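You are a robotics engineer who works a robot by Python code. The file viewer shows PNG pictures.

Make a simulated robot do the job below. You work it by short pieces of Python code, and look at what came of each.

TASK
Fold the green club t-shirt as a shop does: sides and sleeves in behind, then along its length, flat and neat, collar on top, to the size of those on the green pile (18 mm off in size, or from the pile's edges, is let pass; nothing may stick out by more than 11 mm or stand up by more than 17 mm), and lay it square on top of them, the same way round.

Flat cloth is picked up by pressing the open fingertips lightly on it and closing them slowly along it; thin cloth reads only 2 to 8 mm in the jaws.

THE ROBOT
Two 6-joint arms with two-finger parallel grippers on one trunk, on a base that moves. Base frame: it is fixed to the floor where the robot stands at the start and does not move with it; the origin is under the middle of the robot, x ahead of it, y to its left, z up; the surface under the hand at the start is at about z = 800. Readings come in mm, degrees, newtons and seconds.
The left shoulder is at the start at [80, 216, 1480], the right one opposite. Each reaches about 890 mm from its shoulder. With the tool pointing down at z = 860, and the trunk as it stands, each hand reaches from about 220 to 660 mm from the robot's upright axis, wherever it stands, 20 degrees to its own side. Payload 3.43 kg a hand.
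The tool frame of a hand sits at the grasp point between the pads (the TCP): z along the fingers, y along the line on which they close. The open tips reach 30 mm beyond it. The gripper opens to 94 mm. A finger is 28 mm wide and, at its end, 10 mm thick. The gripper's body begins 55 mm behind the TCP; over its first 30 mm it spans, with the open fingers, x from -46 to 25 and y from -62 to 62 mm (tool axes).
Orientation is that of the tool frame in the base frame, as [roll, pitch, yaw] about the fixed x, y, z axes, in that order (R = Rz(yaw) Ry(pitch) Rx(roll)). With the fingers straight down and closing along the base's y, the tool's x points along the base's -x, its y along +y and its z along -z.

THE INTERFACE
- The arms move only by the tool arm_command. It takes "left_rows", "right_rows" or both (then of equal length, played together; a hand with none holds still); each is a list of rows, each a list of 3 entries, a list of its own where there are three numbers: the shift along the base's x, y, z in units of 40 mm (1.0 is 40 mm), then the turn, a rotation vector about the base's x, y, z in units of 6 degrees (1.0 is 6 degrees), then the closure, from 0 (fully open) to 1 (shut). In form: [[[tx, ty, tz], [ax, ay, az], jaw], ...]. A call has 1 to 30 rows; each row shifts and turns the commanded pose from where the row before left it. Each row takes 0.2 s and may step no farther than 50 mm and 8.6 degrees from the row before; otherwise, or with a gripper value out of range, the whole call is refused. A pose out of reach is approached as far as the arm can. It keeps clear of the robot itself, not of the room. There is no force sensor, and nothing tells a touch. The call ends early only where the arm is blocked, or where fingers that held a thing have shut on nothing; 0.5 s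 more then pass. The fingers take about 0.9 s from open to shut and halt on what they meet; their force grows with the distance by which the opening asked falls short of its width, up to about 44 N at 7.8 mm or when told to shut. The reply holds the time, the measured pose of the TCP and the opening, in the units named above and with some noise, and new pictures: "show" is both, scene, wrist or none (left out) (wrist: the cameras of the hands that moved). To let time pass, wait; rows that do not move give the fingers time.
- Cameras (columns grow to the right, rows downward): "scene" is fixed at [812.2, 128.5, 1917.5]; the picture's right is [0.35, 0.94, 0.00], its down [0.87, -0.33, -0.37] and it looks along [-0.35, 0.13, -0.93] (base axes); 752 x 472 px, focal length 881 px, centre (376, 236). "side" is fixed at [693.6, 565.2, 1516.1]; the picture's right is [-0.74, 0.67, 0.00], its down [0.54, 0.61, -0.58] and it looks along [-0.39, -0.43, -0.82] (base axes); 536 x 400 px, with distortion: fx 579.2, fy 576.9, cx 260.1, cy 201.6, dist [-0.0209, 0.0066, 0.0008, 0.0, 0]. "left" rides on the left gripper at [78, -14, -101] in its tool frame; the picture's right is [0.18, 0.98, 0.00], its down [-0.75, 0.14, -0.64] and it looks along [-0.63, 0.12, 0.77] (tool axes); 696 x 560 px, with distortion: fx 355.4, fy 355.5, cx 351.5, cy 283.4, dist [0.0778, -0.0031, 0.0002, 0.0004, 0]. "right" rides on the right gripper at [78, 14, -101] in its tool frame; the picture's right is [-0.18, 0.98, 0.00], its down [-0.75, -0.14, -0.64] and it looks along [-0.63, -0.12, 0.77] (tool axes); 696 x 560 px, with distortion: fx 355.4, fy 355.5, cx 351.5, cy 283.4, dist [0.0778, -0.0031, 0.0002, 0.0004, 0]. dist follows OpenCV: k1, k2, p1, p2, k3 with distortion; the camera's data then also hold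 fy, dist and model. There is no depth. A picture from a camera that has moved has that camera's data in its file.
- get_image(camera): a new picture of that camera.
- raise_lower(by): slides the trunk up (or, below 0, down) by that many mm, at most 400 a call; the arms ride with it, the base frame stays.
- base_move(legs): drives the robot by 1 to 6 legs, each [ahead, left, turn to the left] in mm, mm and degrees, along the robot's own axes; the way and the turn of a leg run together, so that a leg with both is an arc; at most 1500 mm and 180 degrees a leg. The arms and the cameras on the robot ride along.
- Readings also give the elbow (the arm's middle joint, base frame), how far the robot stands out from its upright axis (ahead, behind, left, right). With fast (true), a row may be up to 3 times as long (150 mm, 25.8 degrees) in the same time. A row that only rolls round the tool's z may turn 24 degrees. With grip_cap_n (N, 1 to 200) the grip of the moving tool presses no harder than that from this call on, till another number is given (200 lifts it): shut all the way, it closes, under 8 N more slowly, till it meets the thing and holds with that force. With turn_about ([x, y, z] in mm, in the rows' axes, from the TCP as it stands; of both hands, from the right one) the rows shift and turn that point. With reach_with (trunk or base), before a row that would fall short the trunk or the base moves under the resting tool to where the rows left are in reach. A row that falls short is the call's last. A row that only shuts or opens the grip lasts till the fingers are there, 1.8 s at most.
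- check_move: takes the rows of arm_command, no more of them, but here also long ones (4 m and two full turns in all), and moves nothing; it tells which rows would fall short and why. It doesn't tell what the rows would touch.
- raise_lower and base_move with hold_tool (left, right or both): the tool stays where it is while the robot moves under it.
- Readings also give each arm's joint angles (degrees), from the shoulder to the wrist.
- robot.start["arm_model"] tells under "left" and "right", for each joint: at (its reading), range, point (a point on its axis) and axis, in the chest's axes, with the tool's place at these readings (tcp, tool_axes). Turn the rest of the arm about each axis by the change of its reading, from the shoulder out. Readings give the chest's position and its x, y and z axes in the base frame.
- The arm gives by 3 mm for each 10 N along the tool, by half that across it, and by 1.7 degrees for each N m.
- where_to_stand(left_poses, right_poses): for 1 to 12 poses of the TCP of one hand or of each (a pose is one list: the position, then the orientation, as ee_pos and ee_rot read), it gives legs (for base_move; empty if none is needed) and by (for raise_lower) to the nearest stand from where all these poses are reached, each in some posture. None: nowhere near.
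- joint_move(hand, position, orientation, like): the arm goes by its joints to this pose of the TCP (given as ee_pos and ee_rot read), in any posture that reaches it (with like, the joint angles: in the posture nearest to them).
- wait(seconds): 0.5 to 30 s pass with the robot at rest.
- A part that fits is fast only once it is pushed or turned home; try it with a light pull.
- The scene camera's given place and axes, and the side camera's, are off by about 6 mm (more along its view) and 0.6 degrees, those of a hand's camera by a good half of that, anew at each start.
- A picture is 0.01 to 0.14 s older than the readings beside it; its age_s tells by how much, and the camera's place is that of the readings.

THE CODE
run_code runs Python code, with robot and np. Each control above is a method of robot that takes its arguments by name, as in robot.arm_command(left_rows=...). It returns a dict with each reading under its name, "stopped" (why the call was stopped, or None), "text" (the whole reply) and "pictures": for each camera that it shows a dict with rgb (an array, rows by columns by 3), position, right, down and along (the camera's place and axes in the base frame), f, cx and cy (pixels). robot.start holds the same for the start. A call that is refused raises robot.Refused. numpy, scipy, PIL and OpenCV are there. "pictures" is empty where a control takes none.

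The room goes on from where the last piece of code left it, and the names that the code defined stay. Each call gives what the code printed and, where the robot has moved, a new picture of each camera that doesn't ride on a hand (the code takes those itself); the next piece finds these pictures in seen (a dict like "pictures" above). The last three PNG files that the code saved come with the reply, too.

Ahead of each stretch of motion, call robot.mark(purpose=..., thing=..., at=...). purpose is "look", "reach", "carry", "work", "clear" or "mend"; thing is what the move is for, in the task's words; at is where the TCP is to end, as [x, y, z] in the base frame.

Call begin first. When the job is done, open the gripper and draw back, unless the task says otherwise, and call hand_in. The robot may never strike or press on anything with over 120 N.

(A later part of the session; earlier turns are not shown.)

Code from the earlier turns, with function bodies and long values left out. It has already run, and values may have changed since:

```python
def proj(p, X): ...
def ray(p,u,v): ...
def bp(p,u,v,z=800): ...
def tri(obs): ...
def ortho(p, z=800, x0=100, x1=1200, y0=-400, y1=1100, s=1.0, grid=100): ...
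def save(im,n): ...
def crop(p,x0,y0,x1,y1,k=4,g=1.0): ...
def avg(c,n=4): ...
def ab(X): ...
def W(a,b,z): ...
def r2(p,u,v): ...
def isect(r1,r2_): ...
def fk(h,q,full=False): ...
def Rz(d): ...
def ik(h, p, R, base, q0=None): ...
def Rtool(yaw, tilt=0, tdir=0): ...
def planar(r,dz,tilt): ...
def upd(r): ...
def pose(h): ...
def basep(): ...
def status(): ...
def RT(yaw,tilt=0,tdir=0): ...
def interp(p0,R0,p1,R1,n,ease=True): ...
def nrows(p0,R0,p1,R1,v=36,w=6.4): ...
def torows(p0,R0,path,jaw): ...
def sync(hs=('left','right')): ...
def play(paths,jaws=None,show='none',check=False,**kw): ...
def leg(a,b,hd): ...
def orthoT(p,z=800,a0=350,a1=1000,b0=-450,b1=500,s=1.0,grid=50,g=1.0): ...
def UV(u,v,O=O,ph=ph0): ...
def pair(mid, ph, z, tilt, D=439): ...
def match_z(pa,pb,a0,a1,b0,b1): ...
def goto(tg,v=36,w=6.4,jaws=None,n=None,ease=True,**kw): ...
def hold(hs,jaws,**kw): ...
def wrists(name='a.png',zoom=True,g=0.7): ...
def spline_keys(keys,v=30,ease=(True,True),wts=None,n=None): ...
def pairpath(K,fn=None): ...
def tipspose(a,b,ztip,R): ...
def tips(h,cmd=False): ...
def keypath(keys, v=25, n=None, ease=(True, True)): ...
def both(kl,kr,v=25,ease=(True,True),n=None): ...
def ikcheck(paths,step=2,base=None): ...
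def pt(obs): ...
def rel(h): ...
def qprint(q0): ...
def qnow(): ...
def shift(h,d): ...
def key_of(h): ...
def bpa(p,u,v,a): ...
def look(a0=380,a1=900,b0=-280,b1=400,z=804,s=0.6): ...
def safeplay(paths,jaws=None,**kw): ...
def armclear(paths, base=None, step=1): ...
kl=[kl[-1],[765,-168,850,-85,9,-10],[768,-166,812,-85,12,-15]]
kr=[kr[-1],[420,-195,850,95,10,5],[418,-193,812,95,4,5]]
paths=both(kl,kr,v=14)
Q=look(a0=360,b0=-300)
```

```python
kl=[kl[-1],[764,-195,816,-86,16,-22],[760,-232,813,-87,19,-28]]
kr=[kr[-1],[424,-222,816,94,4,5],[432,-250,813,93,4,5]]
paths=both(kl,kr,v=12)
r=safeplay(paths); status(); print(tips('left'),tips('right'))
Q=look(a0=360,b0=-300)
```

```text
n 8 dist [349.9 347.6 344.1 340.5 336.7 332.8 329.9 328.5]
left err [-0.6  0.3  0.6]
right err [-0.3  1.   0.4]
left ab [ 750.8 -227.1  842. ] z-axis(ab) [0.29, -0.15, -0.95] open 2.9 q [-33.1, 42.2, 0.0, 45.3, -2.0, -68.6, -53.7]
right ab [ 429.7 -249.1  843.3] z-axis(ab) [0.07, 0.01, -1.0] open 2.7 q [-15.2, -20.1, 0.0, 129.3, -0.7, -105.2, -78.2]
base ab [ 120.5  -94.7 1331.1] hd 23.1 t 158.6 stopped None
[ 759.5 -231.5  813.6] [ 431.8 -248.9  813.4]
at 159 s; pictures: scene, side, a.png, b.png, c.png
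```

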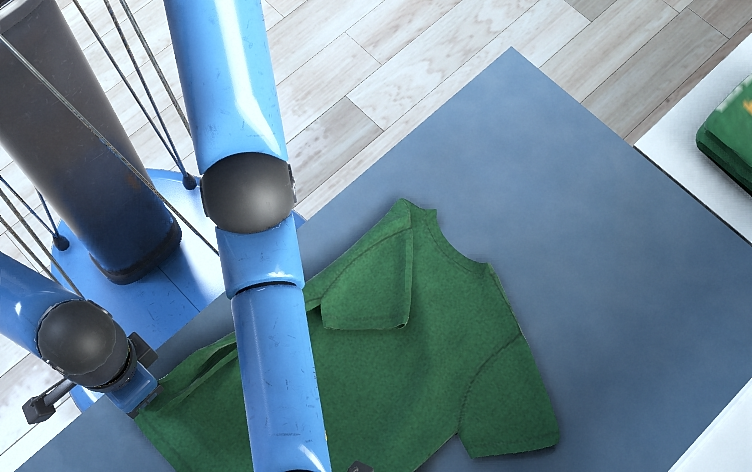

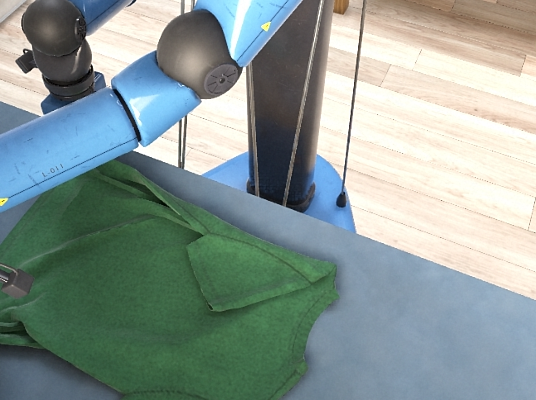

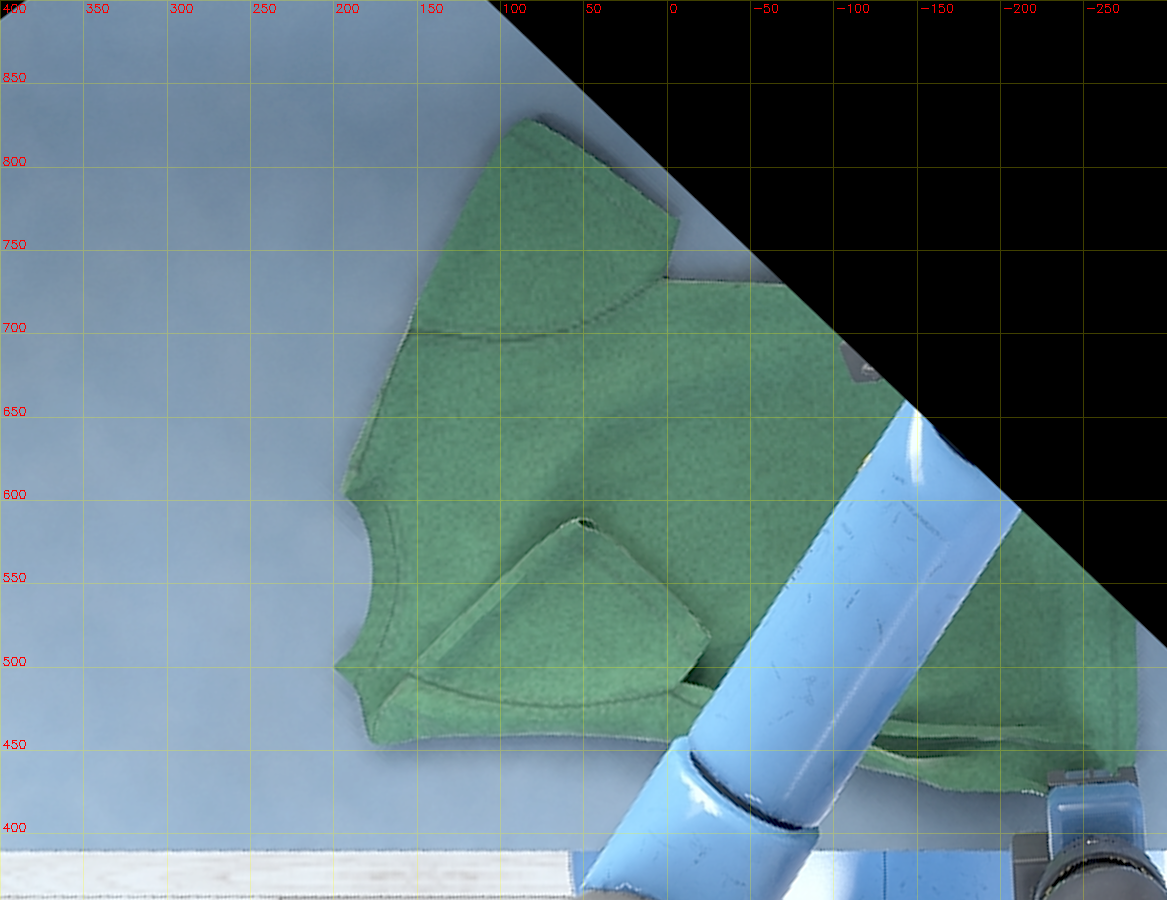

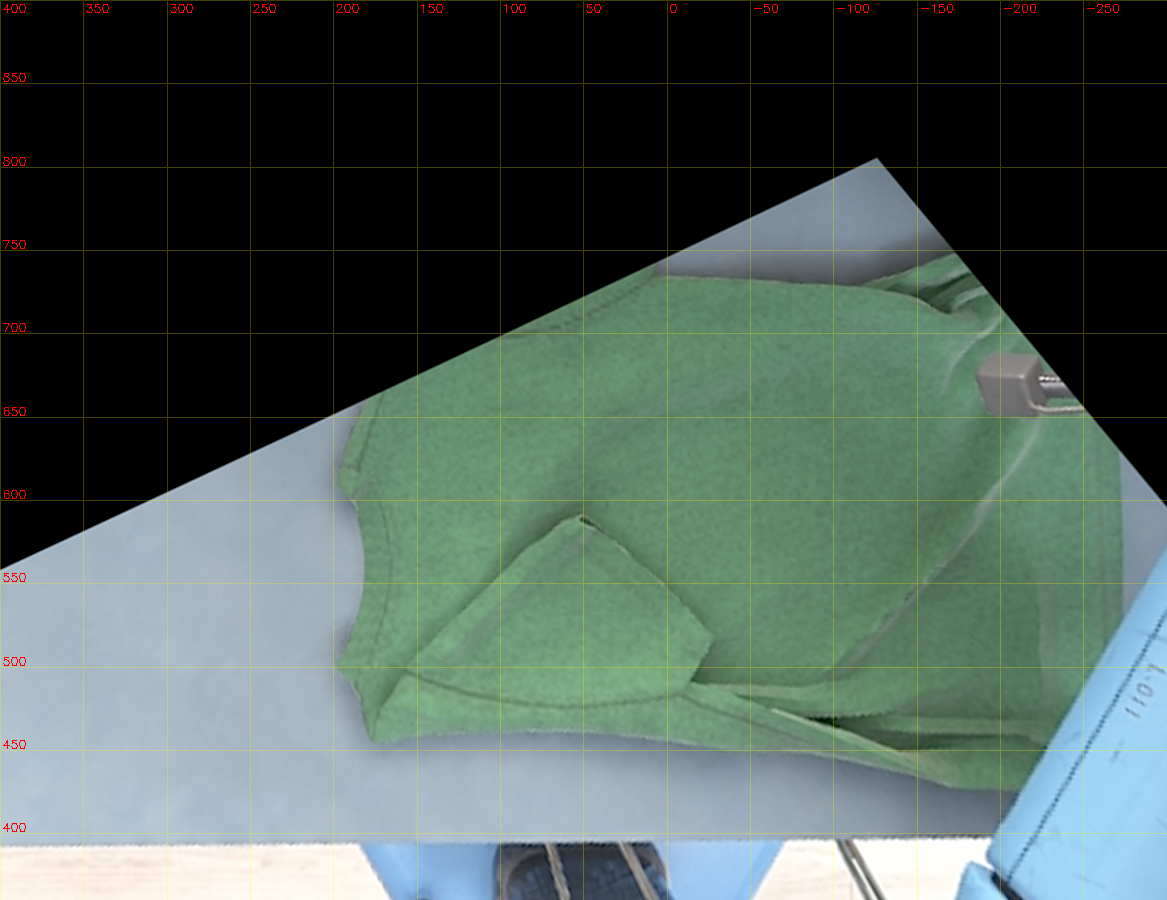

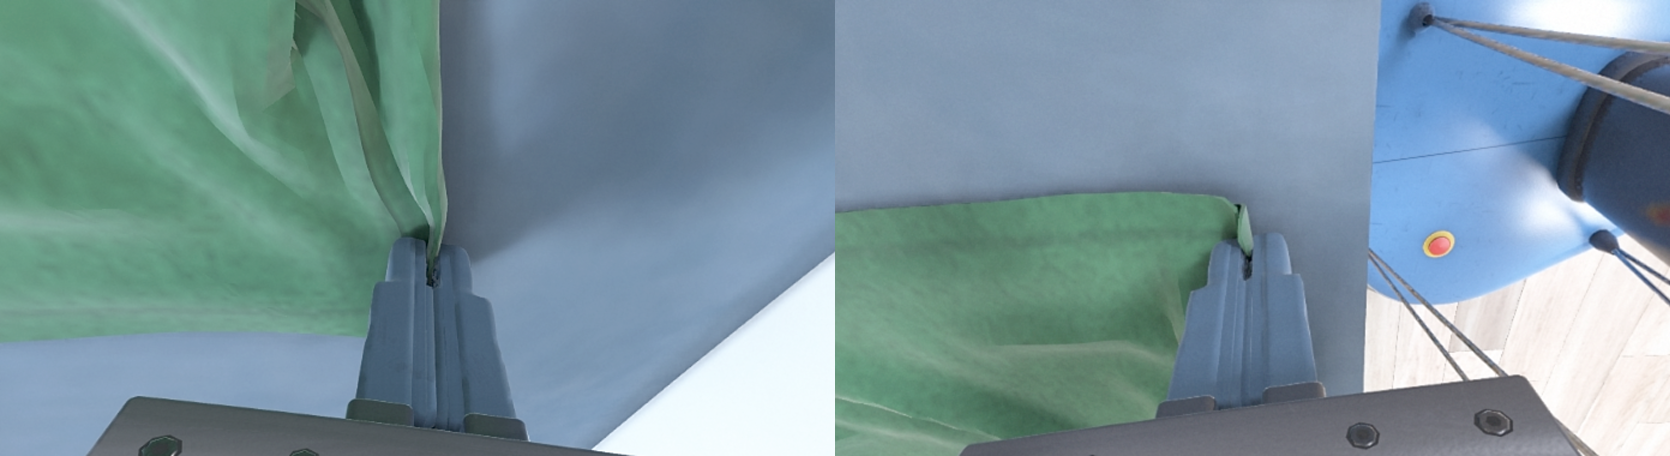

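```python
goto({'left':tipspose(755,-231,811,RT(-87,19,-28))},n=2)
hold(['left'],{'left':[0.7]})
path=keypath([[755,-231,811,-87,19,-28],[748,-222,855,-84,16,-26],[725,-60,885,-55,6,-10],[690,160,858,-22,0,0]],v=32)
robot.mark(purpose='mend',thing='green club t-shirt, far shoulder',at=W(690,160,831).tolist())
r=safeplay({'left':path},{'left':np.interp(np.arange(len(path)),[0,4,9],[0.7,0.7,0.45])}); status()
Q=look(a0=360,b0=-300)
save(orthoT(Q['left'],805,580,800,60,260,0.25,grid=20,g=0.7),'a.png')
```

```text
left err [-0.6  0.6 -0.4]
left err [0.  0.5 0.7]
left err [-0.4  0.7  0.4]
left ab [689.6 160.7 888.4] z-axis(ab) [0.0, -0.0, -1.0] open 51.9 q [4.4, 24.0, 0.0, 86.8, 0.1, -110.8, -26.6]
right ab [ 429.9 -249.   843. ] z-axis(ab) [0.07, 0.01, -1.0] open 2.7 q [-15.2, -20.0, 0.0, 129.3, -0.7, -105.2, -78.2]
base ab [ 120.5  -94.7 1331.1] hd 23.1 t 164.6 stopped None
at 165 s; pictures: scene, side, b.png, c.png, a.png
```

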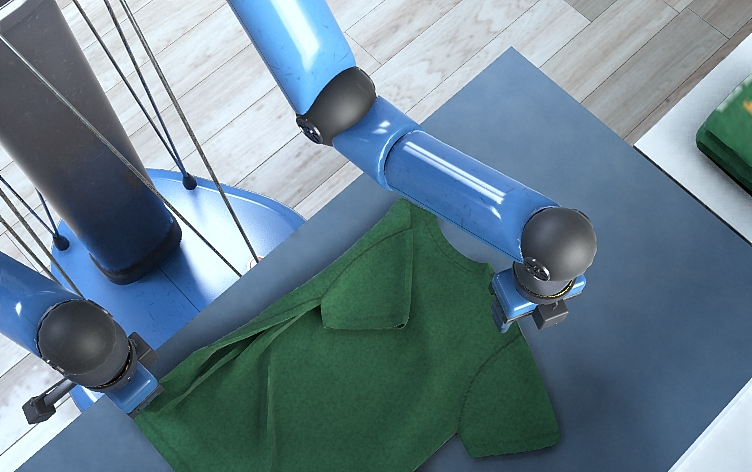

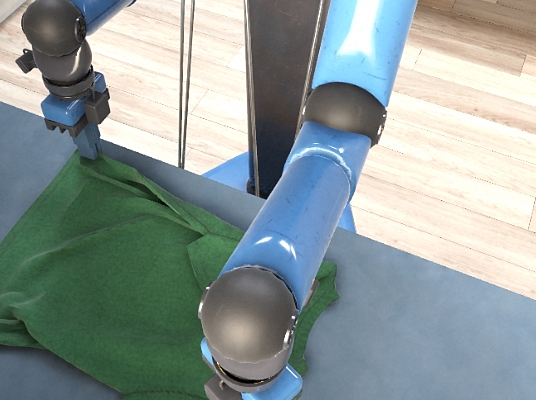

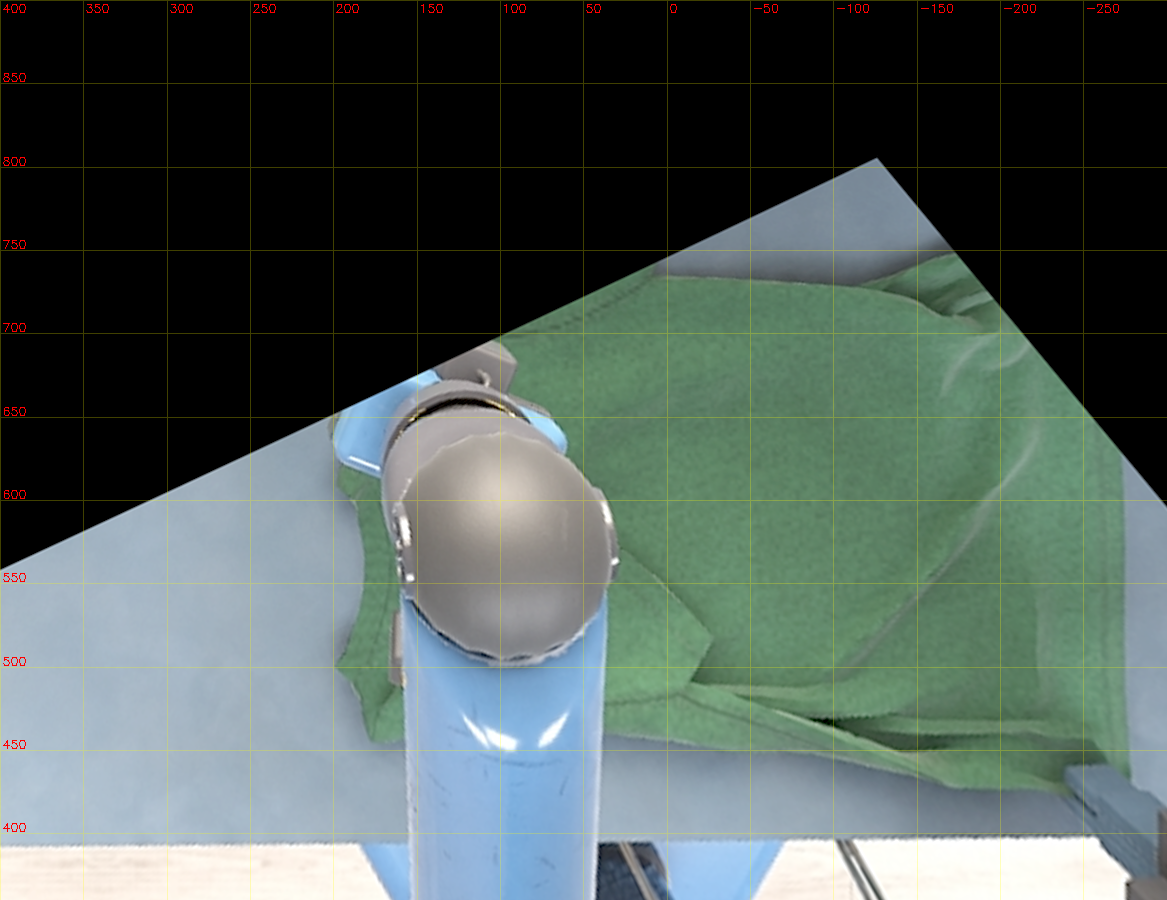

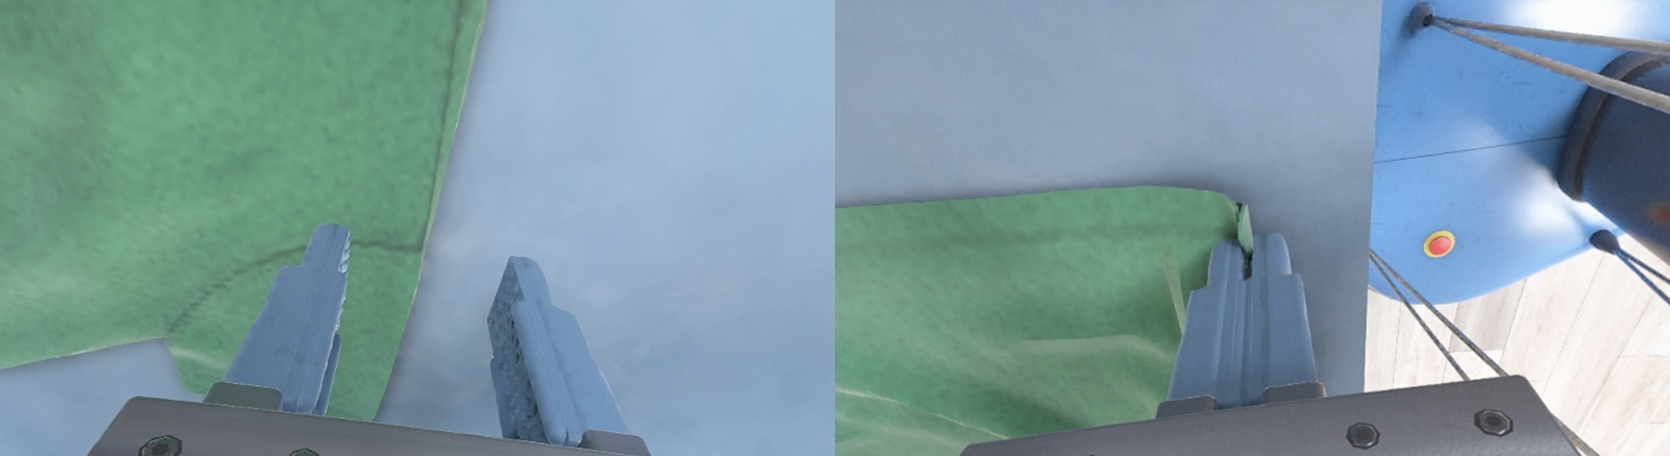

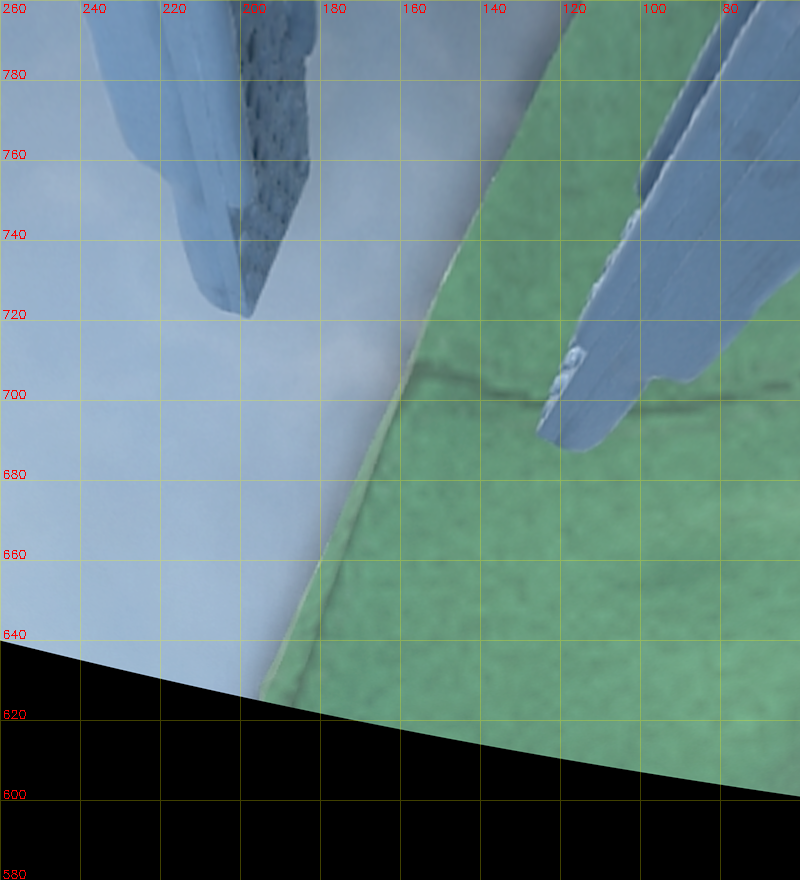

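```python
goto({'left':tipspose(690,162,800,RT(-24,-3,66))},v=14)
hold(['left'],{'left':[0.62,0.8,1,1]}); status()
path=keypath([[690,162,800,-24,-3,66],[698,175,815,-24,0,66],[722,218,822,-20,5,66]],v=12)
r=safeplay({'left':path}); status(); print(np.linalg.norm(tips('left')-tips('right')))
Q=look(a0=360,b0=-300)
```

```text
left err [-0.5  0.9  1.4]
left err [-0.4 -0.4  1.7]
left ab [690.2 163.1 831.7] z-axis(ab) [-0.02, -0.05, -1.0] open 3.4 q [5.9, 23.6, 0.0, 77.1, 3.0, -102.1, -29.5]
right ab [ 429.5 -249.2  843.1] z-axis(ab) [0.07, 0.01, -1.0] open 2.7 q [-15.2, -20.0, 0.0, 129.3, -0.7, -105.2, -78.2]
base ab [ 120.4  -94.7 1331.1] hd 23.1 t 168.0 stopped None
left err [ 0.  -0.2 -0.4]
left ab [721.  215.4 851.5] z-axis(ab) [0.03, 0.08, -1.0] open 3.2 q [8.3, 27.9, 0.0, 73.7, -4.4, -99.2, -29.3]
right ab [ 430.3 -248.6  843.1] z-axis(ab) [0.07, 0.01, -1.0] open 2.7 q [-15.2, -20.0, 0.0, 129.3, -0.6, -105.1, -78.2]
base ab [ 120.5  -94.7 1331.1] hd 23.1 t 170.4 stopped None
548.6676918927425
at 170 s; pictures: scene, side, a.png, b.png, c.png
```

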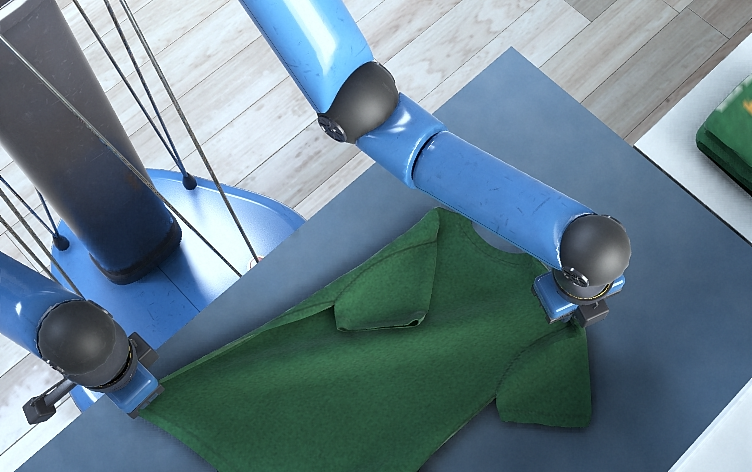

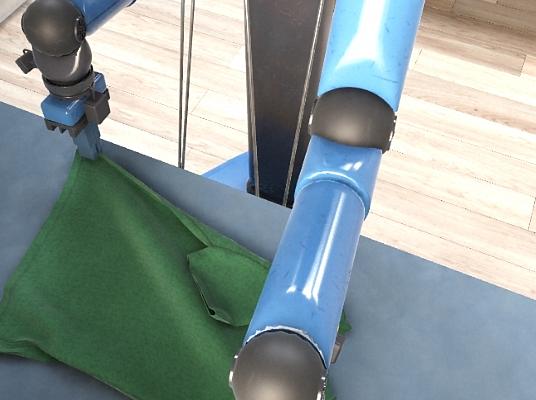

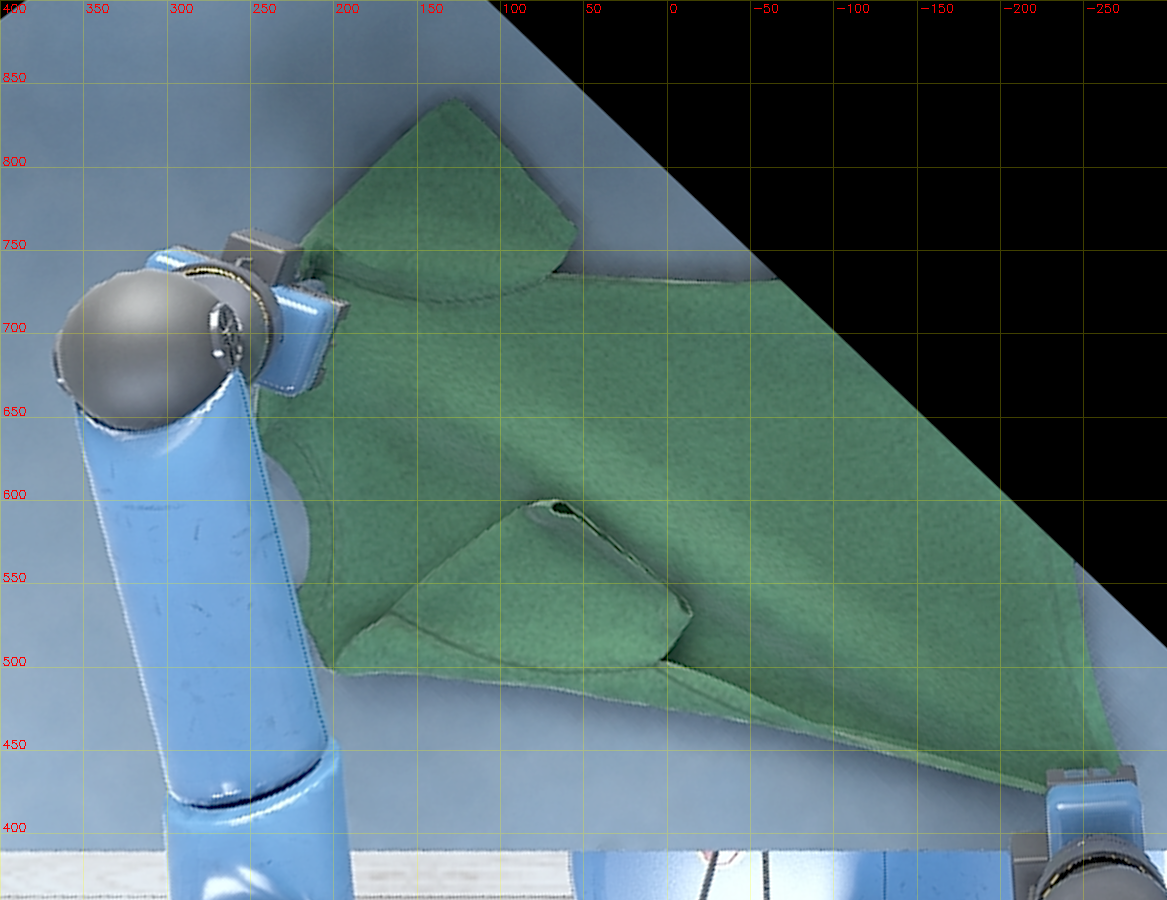

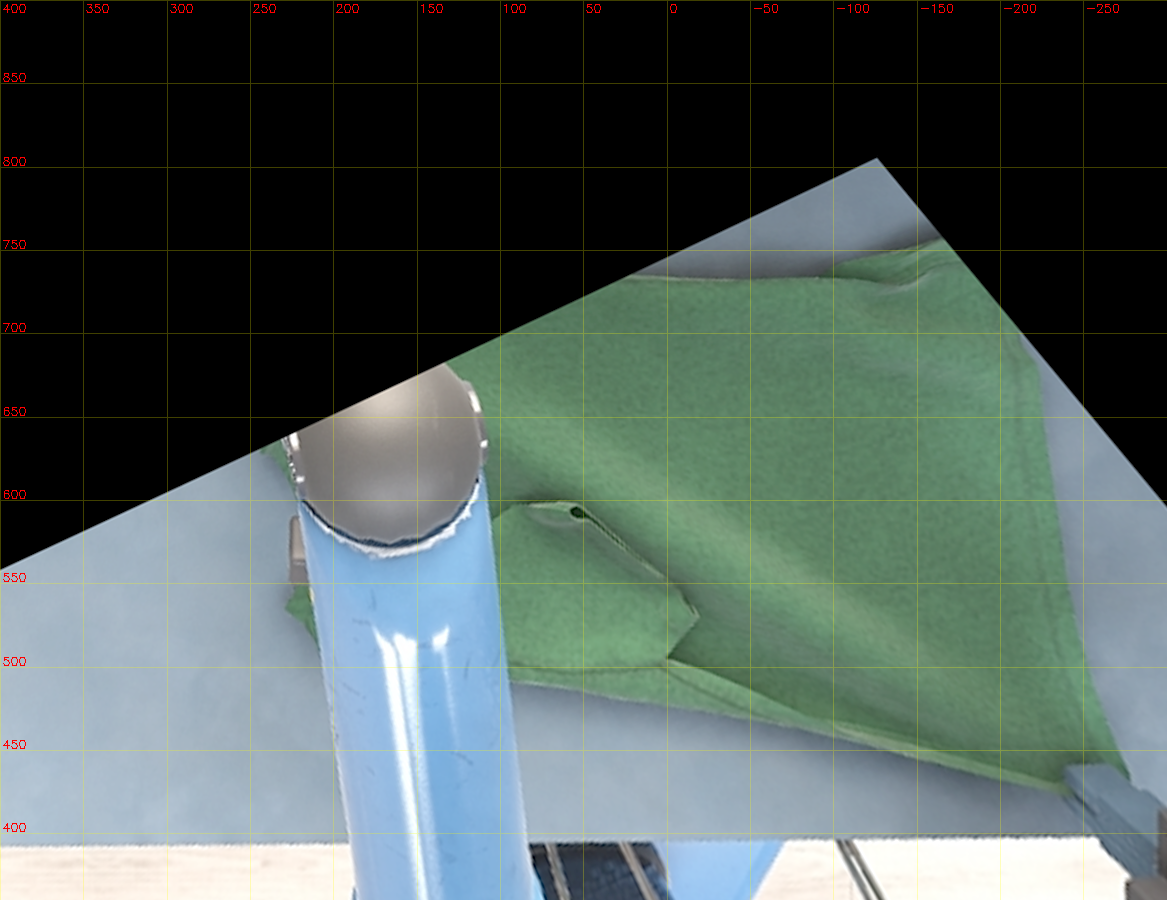

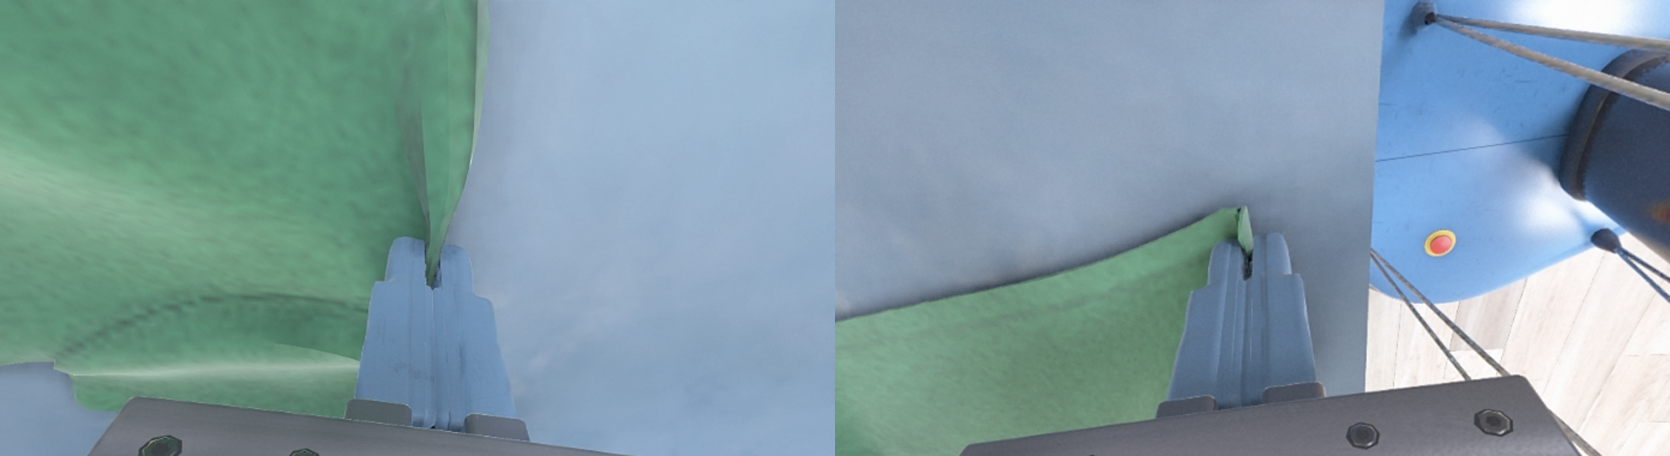

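```python
goto({'left':tipspose(712,190,812,RT(-22,3,66))},v=12)
hold(['right'],{'right':[0.72]})
path=keypath([[432,-250,813,93,4,5],[436,-248,850,93,8,5],[480,-150,872,80,10,15],[525,-10,866,55,10,35]],v=30)
print(armclear({'right':path}))
robot.mark(purpose='mend',thing='green club t-shirt, near sleeve',at=W(545,10,836).tolist())
r=safeplay({'right':path},{'right':np.interp(np.arange(len(path)),[0,4,8],[0.72,0.72,0.55])}); status()
Q=look(a0=360,b0=-300)
save(orthoT(Q['right'],808,440,660,-80,160,0.25,grid=20,g=0.7),'b.png')
```

```text
left err [-0.   0.6  0. ]
right err [-0.2  0.7  0.4]
[394 393 387 367 340 313 291 269 247 225 203 188 180]
right err [-0.3  1.  -0. ]
left ab [711.4 189.2 841.9] z-axis(ab) [0.02, 0.05, -1.0] open 3.2 q [6.2, 26.0, 0.0, 75.2, -3.0, -99.6, -28.7]
right ab [520.5 -12.  895.5] z-axis(ab) [0.14, 0.1, -0.98] open 42.6 q [-43.4, 10.6, 0.0, 107.3, -1.5, -107.8, -11.9]
base ab [ 120.5  -94.7 1331.1] hd 23.1 t 175.5 stopped None
at 175 s; pictures: scene, side, a.png, c.png, b.png
```

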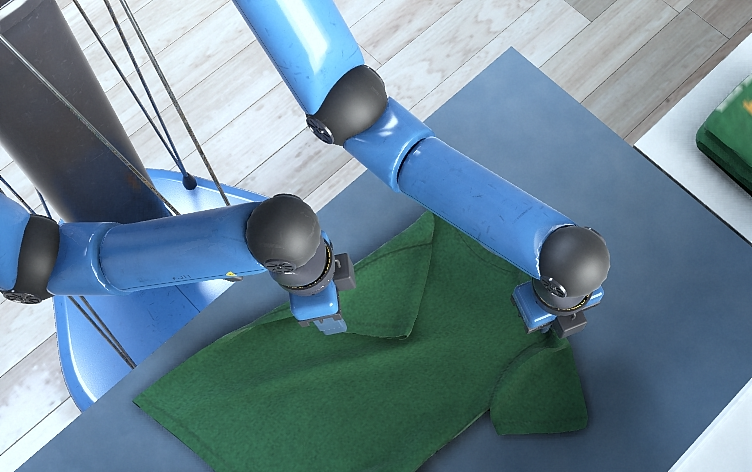

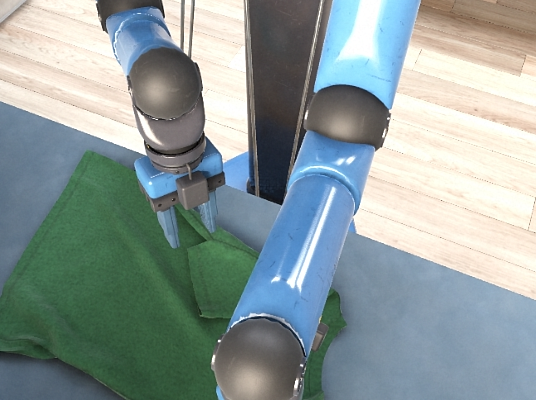

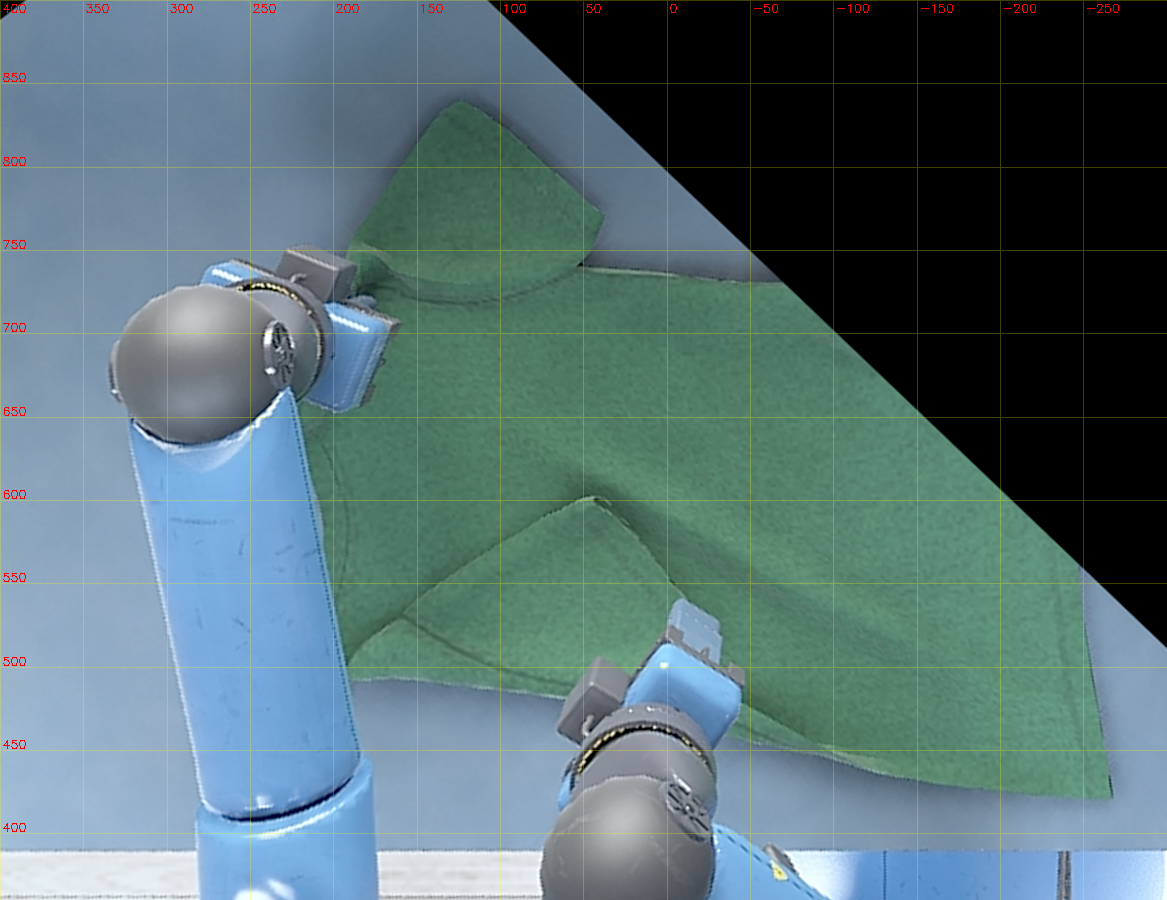

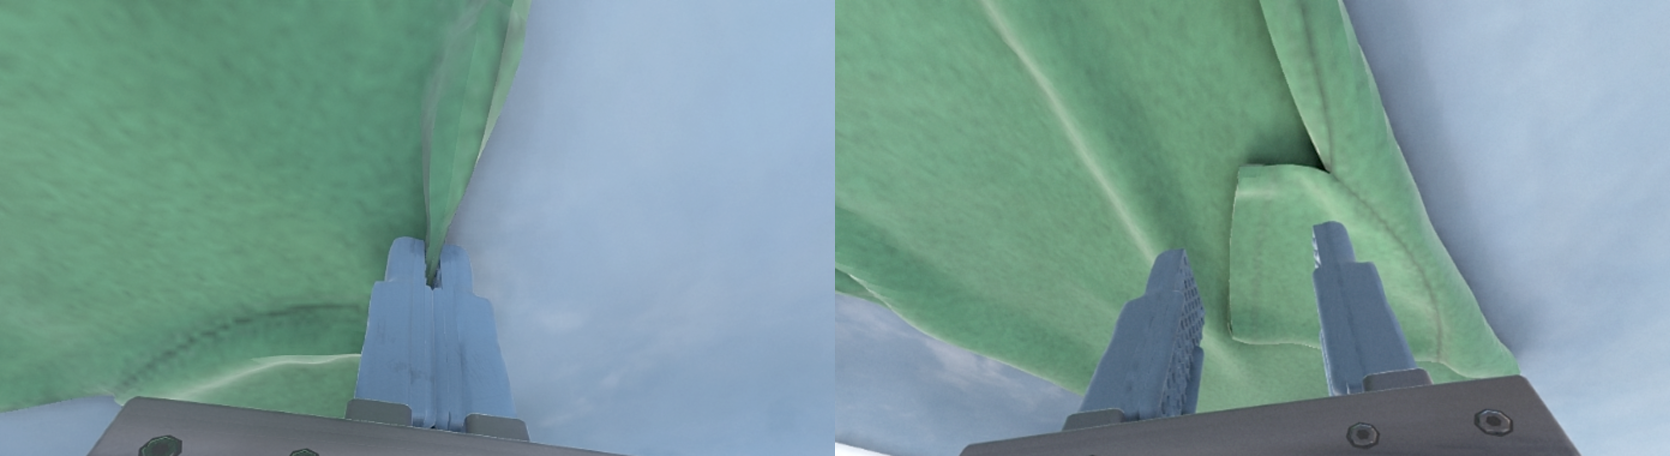

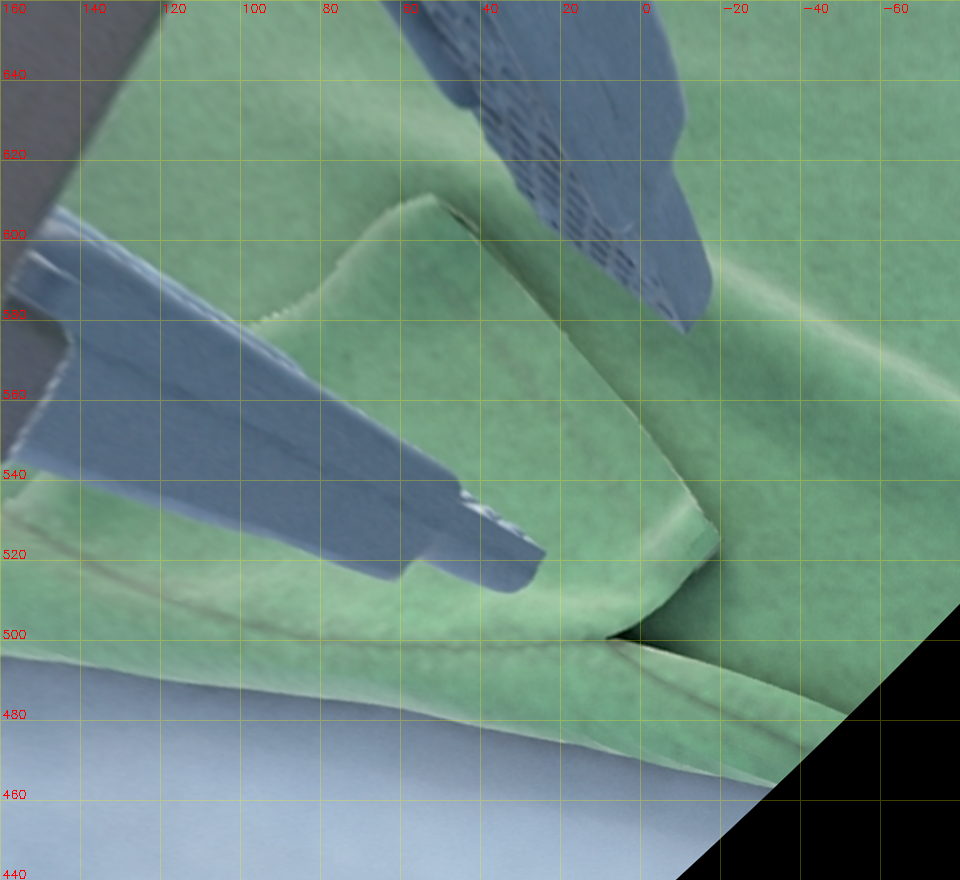

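```python
path=keypath([[525,-10,866,55,10,35],[548,4,835,44,3,35],[556,9,804.5,40,0,35]],v=14)
print(armclear({'right':path}))
r=safeplay({'right':path},{'right':0.57}); status()
R1=avg('right',2); a=crop(R1,150,60,550,360,2,0.65)
hold(['right'],{'right':[0.72,0.87,1,1]}); status()
R2=avg('right',2); save(np.hstack([a,crop(R2,150,60,550,360,2,0.65)]),'a.png')
```

```text
[178 175 170 166 162 158 155 153 152]
right err [-0.4  1.   0.3]
left ab [711.2 189.1 842.1] z-axis(ab) [0.02, 0.05, -1.0] open 3.2 q [6.2, 26.0, 0.0, 75.2, -3.0, -99.6, -28.7]
right ab [555.6  10.  834.8] z-axis(ab) [0.0, -0.0, -1.0] open 39.5 q [-41.8, 20.2, 0.0, 82.9, -0.1, -103.1, 1.9]
base ab [ 120.5  -94.8 1331.1] hd 23.1 t 177.7 stopped None
right err [-0.3  1.8  0.9]
left ab [711.3 189.2 842. ] z-axis(ab) [0.02, 0.05, -1.0] open 3.2 q [6.2, 26.0, 0.0, 75.2, -3.0, -99.6, -28.7]
right ab [555.7  10.8 835.4] z-axis(ab) [0.0, -0.0, -1.0] open 4.2 q [-41.9, 20.3, 0.0, 82.9, -0.1, -103.2, 1.9]
base ab [ 120.5  -94.7 1331.1] hd 23.1 t 184.6 stopped None
at 185 s; pictures: scene, side, a.png
```

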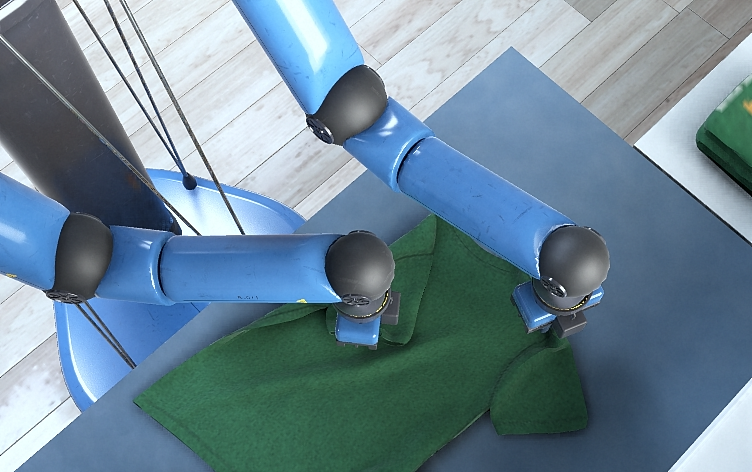

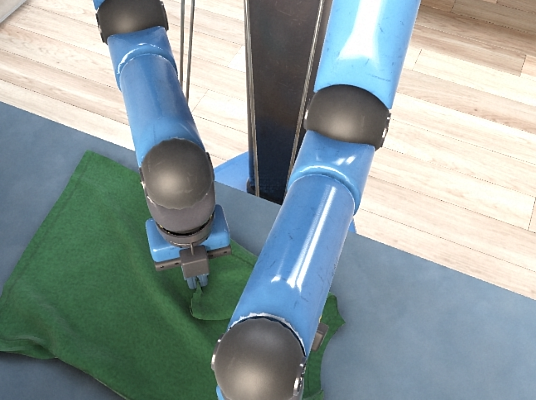

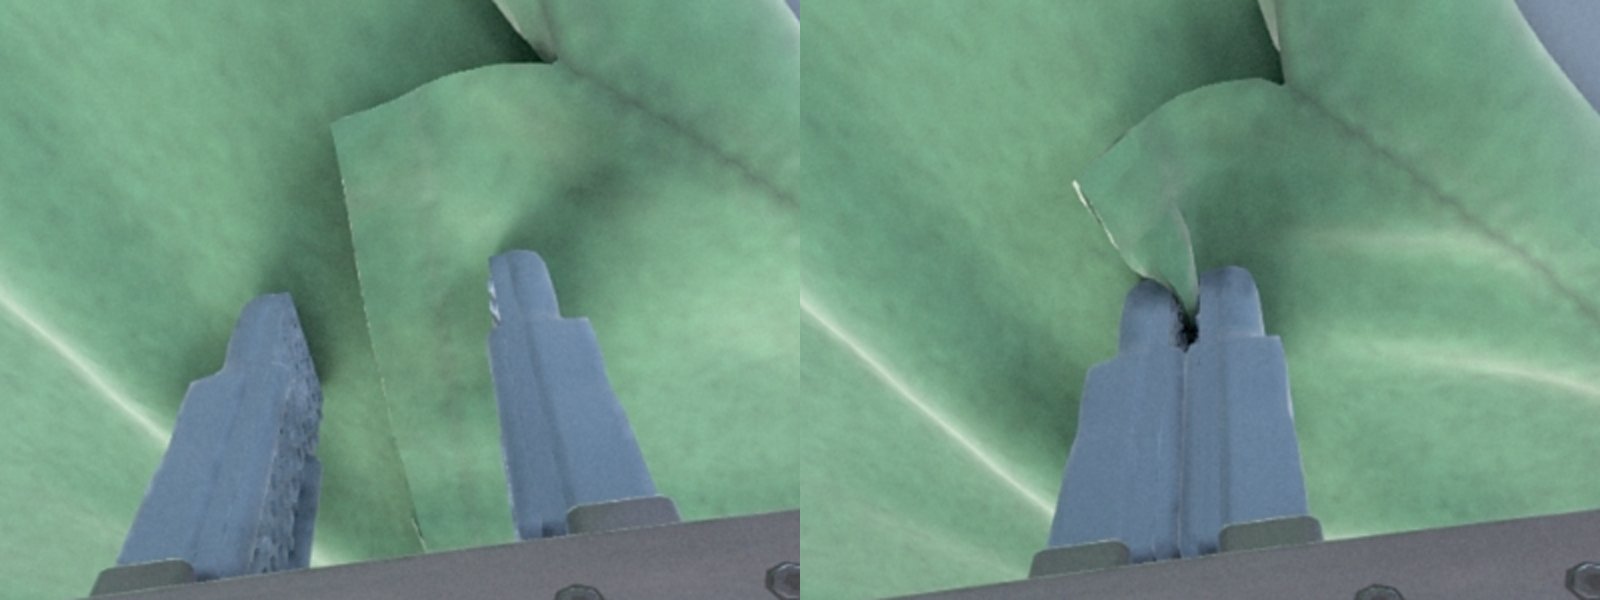

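```python
path=keypath([[556,9,804.5,40,0,35],[545,8,840,46,4,35],[500,18,880,68,12,45]],v=16)
print(armclear({'right':path}))
r=safeplay({'right':path}); status()
Q=look(a0=360,b0=-300)
```

```text
[153 155 157 158 159 159 159 158 156 156 155]
right err [0.  0.9 0.3]
left ab [711.4 189.2 842. ] z-axis(ab) [0.02, 0.05, -1.0] open 3.2 q [6.2, 26.0, 0.0, 75.2, -3.0, -99.6, -28.7]
right ab [495.6  14.5 909.6] z-axis(ab) [0.14, 0.15, -0.98] open 4.0 q [-47.7, 10.5, 0.0, 109.9, -0.5, -108.3, -20.4]
base ab [ 120.5  -94.7 1331.1] hd 23.1 t 187.2 stopped None
at 187 s; pictures: scene, side, a.png, b.png, c.png
```

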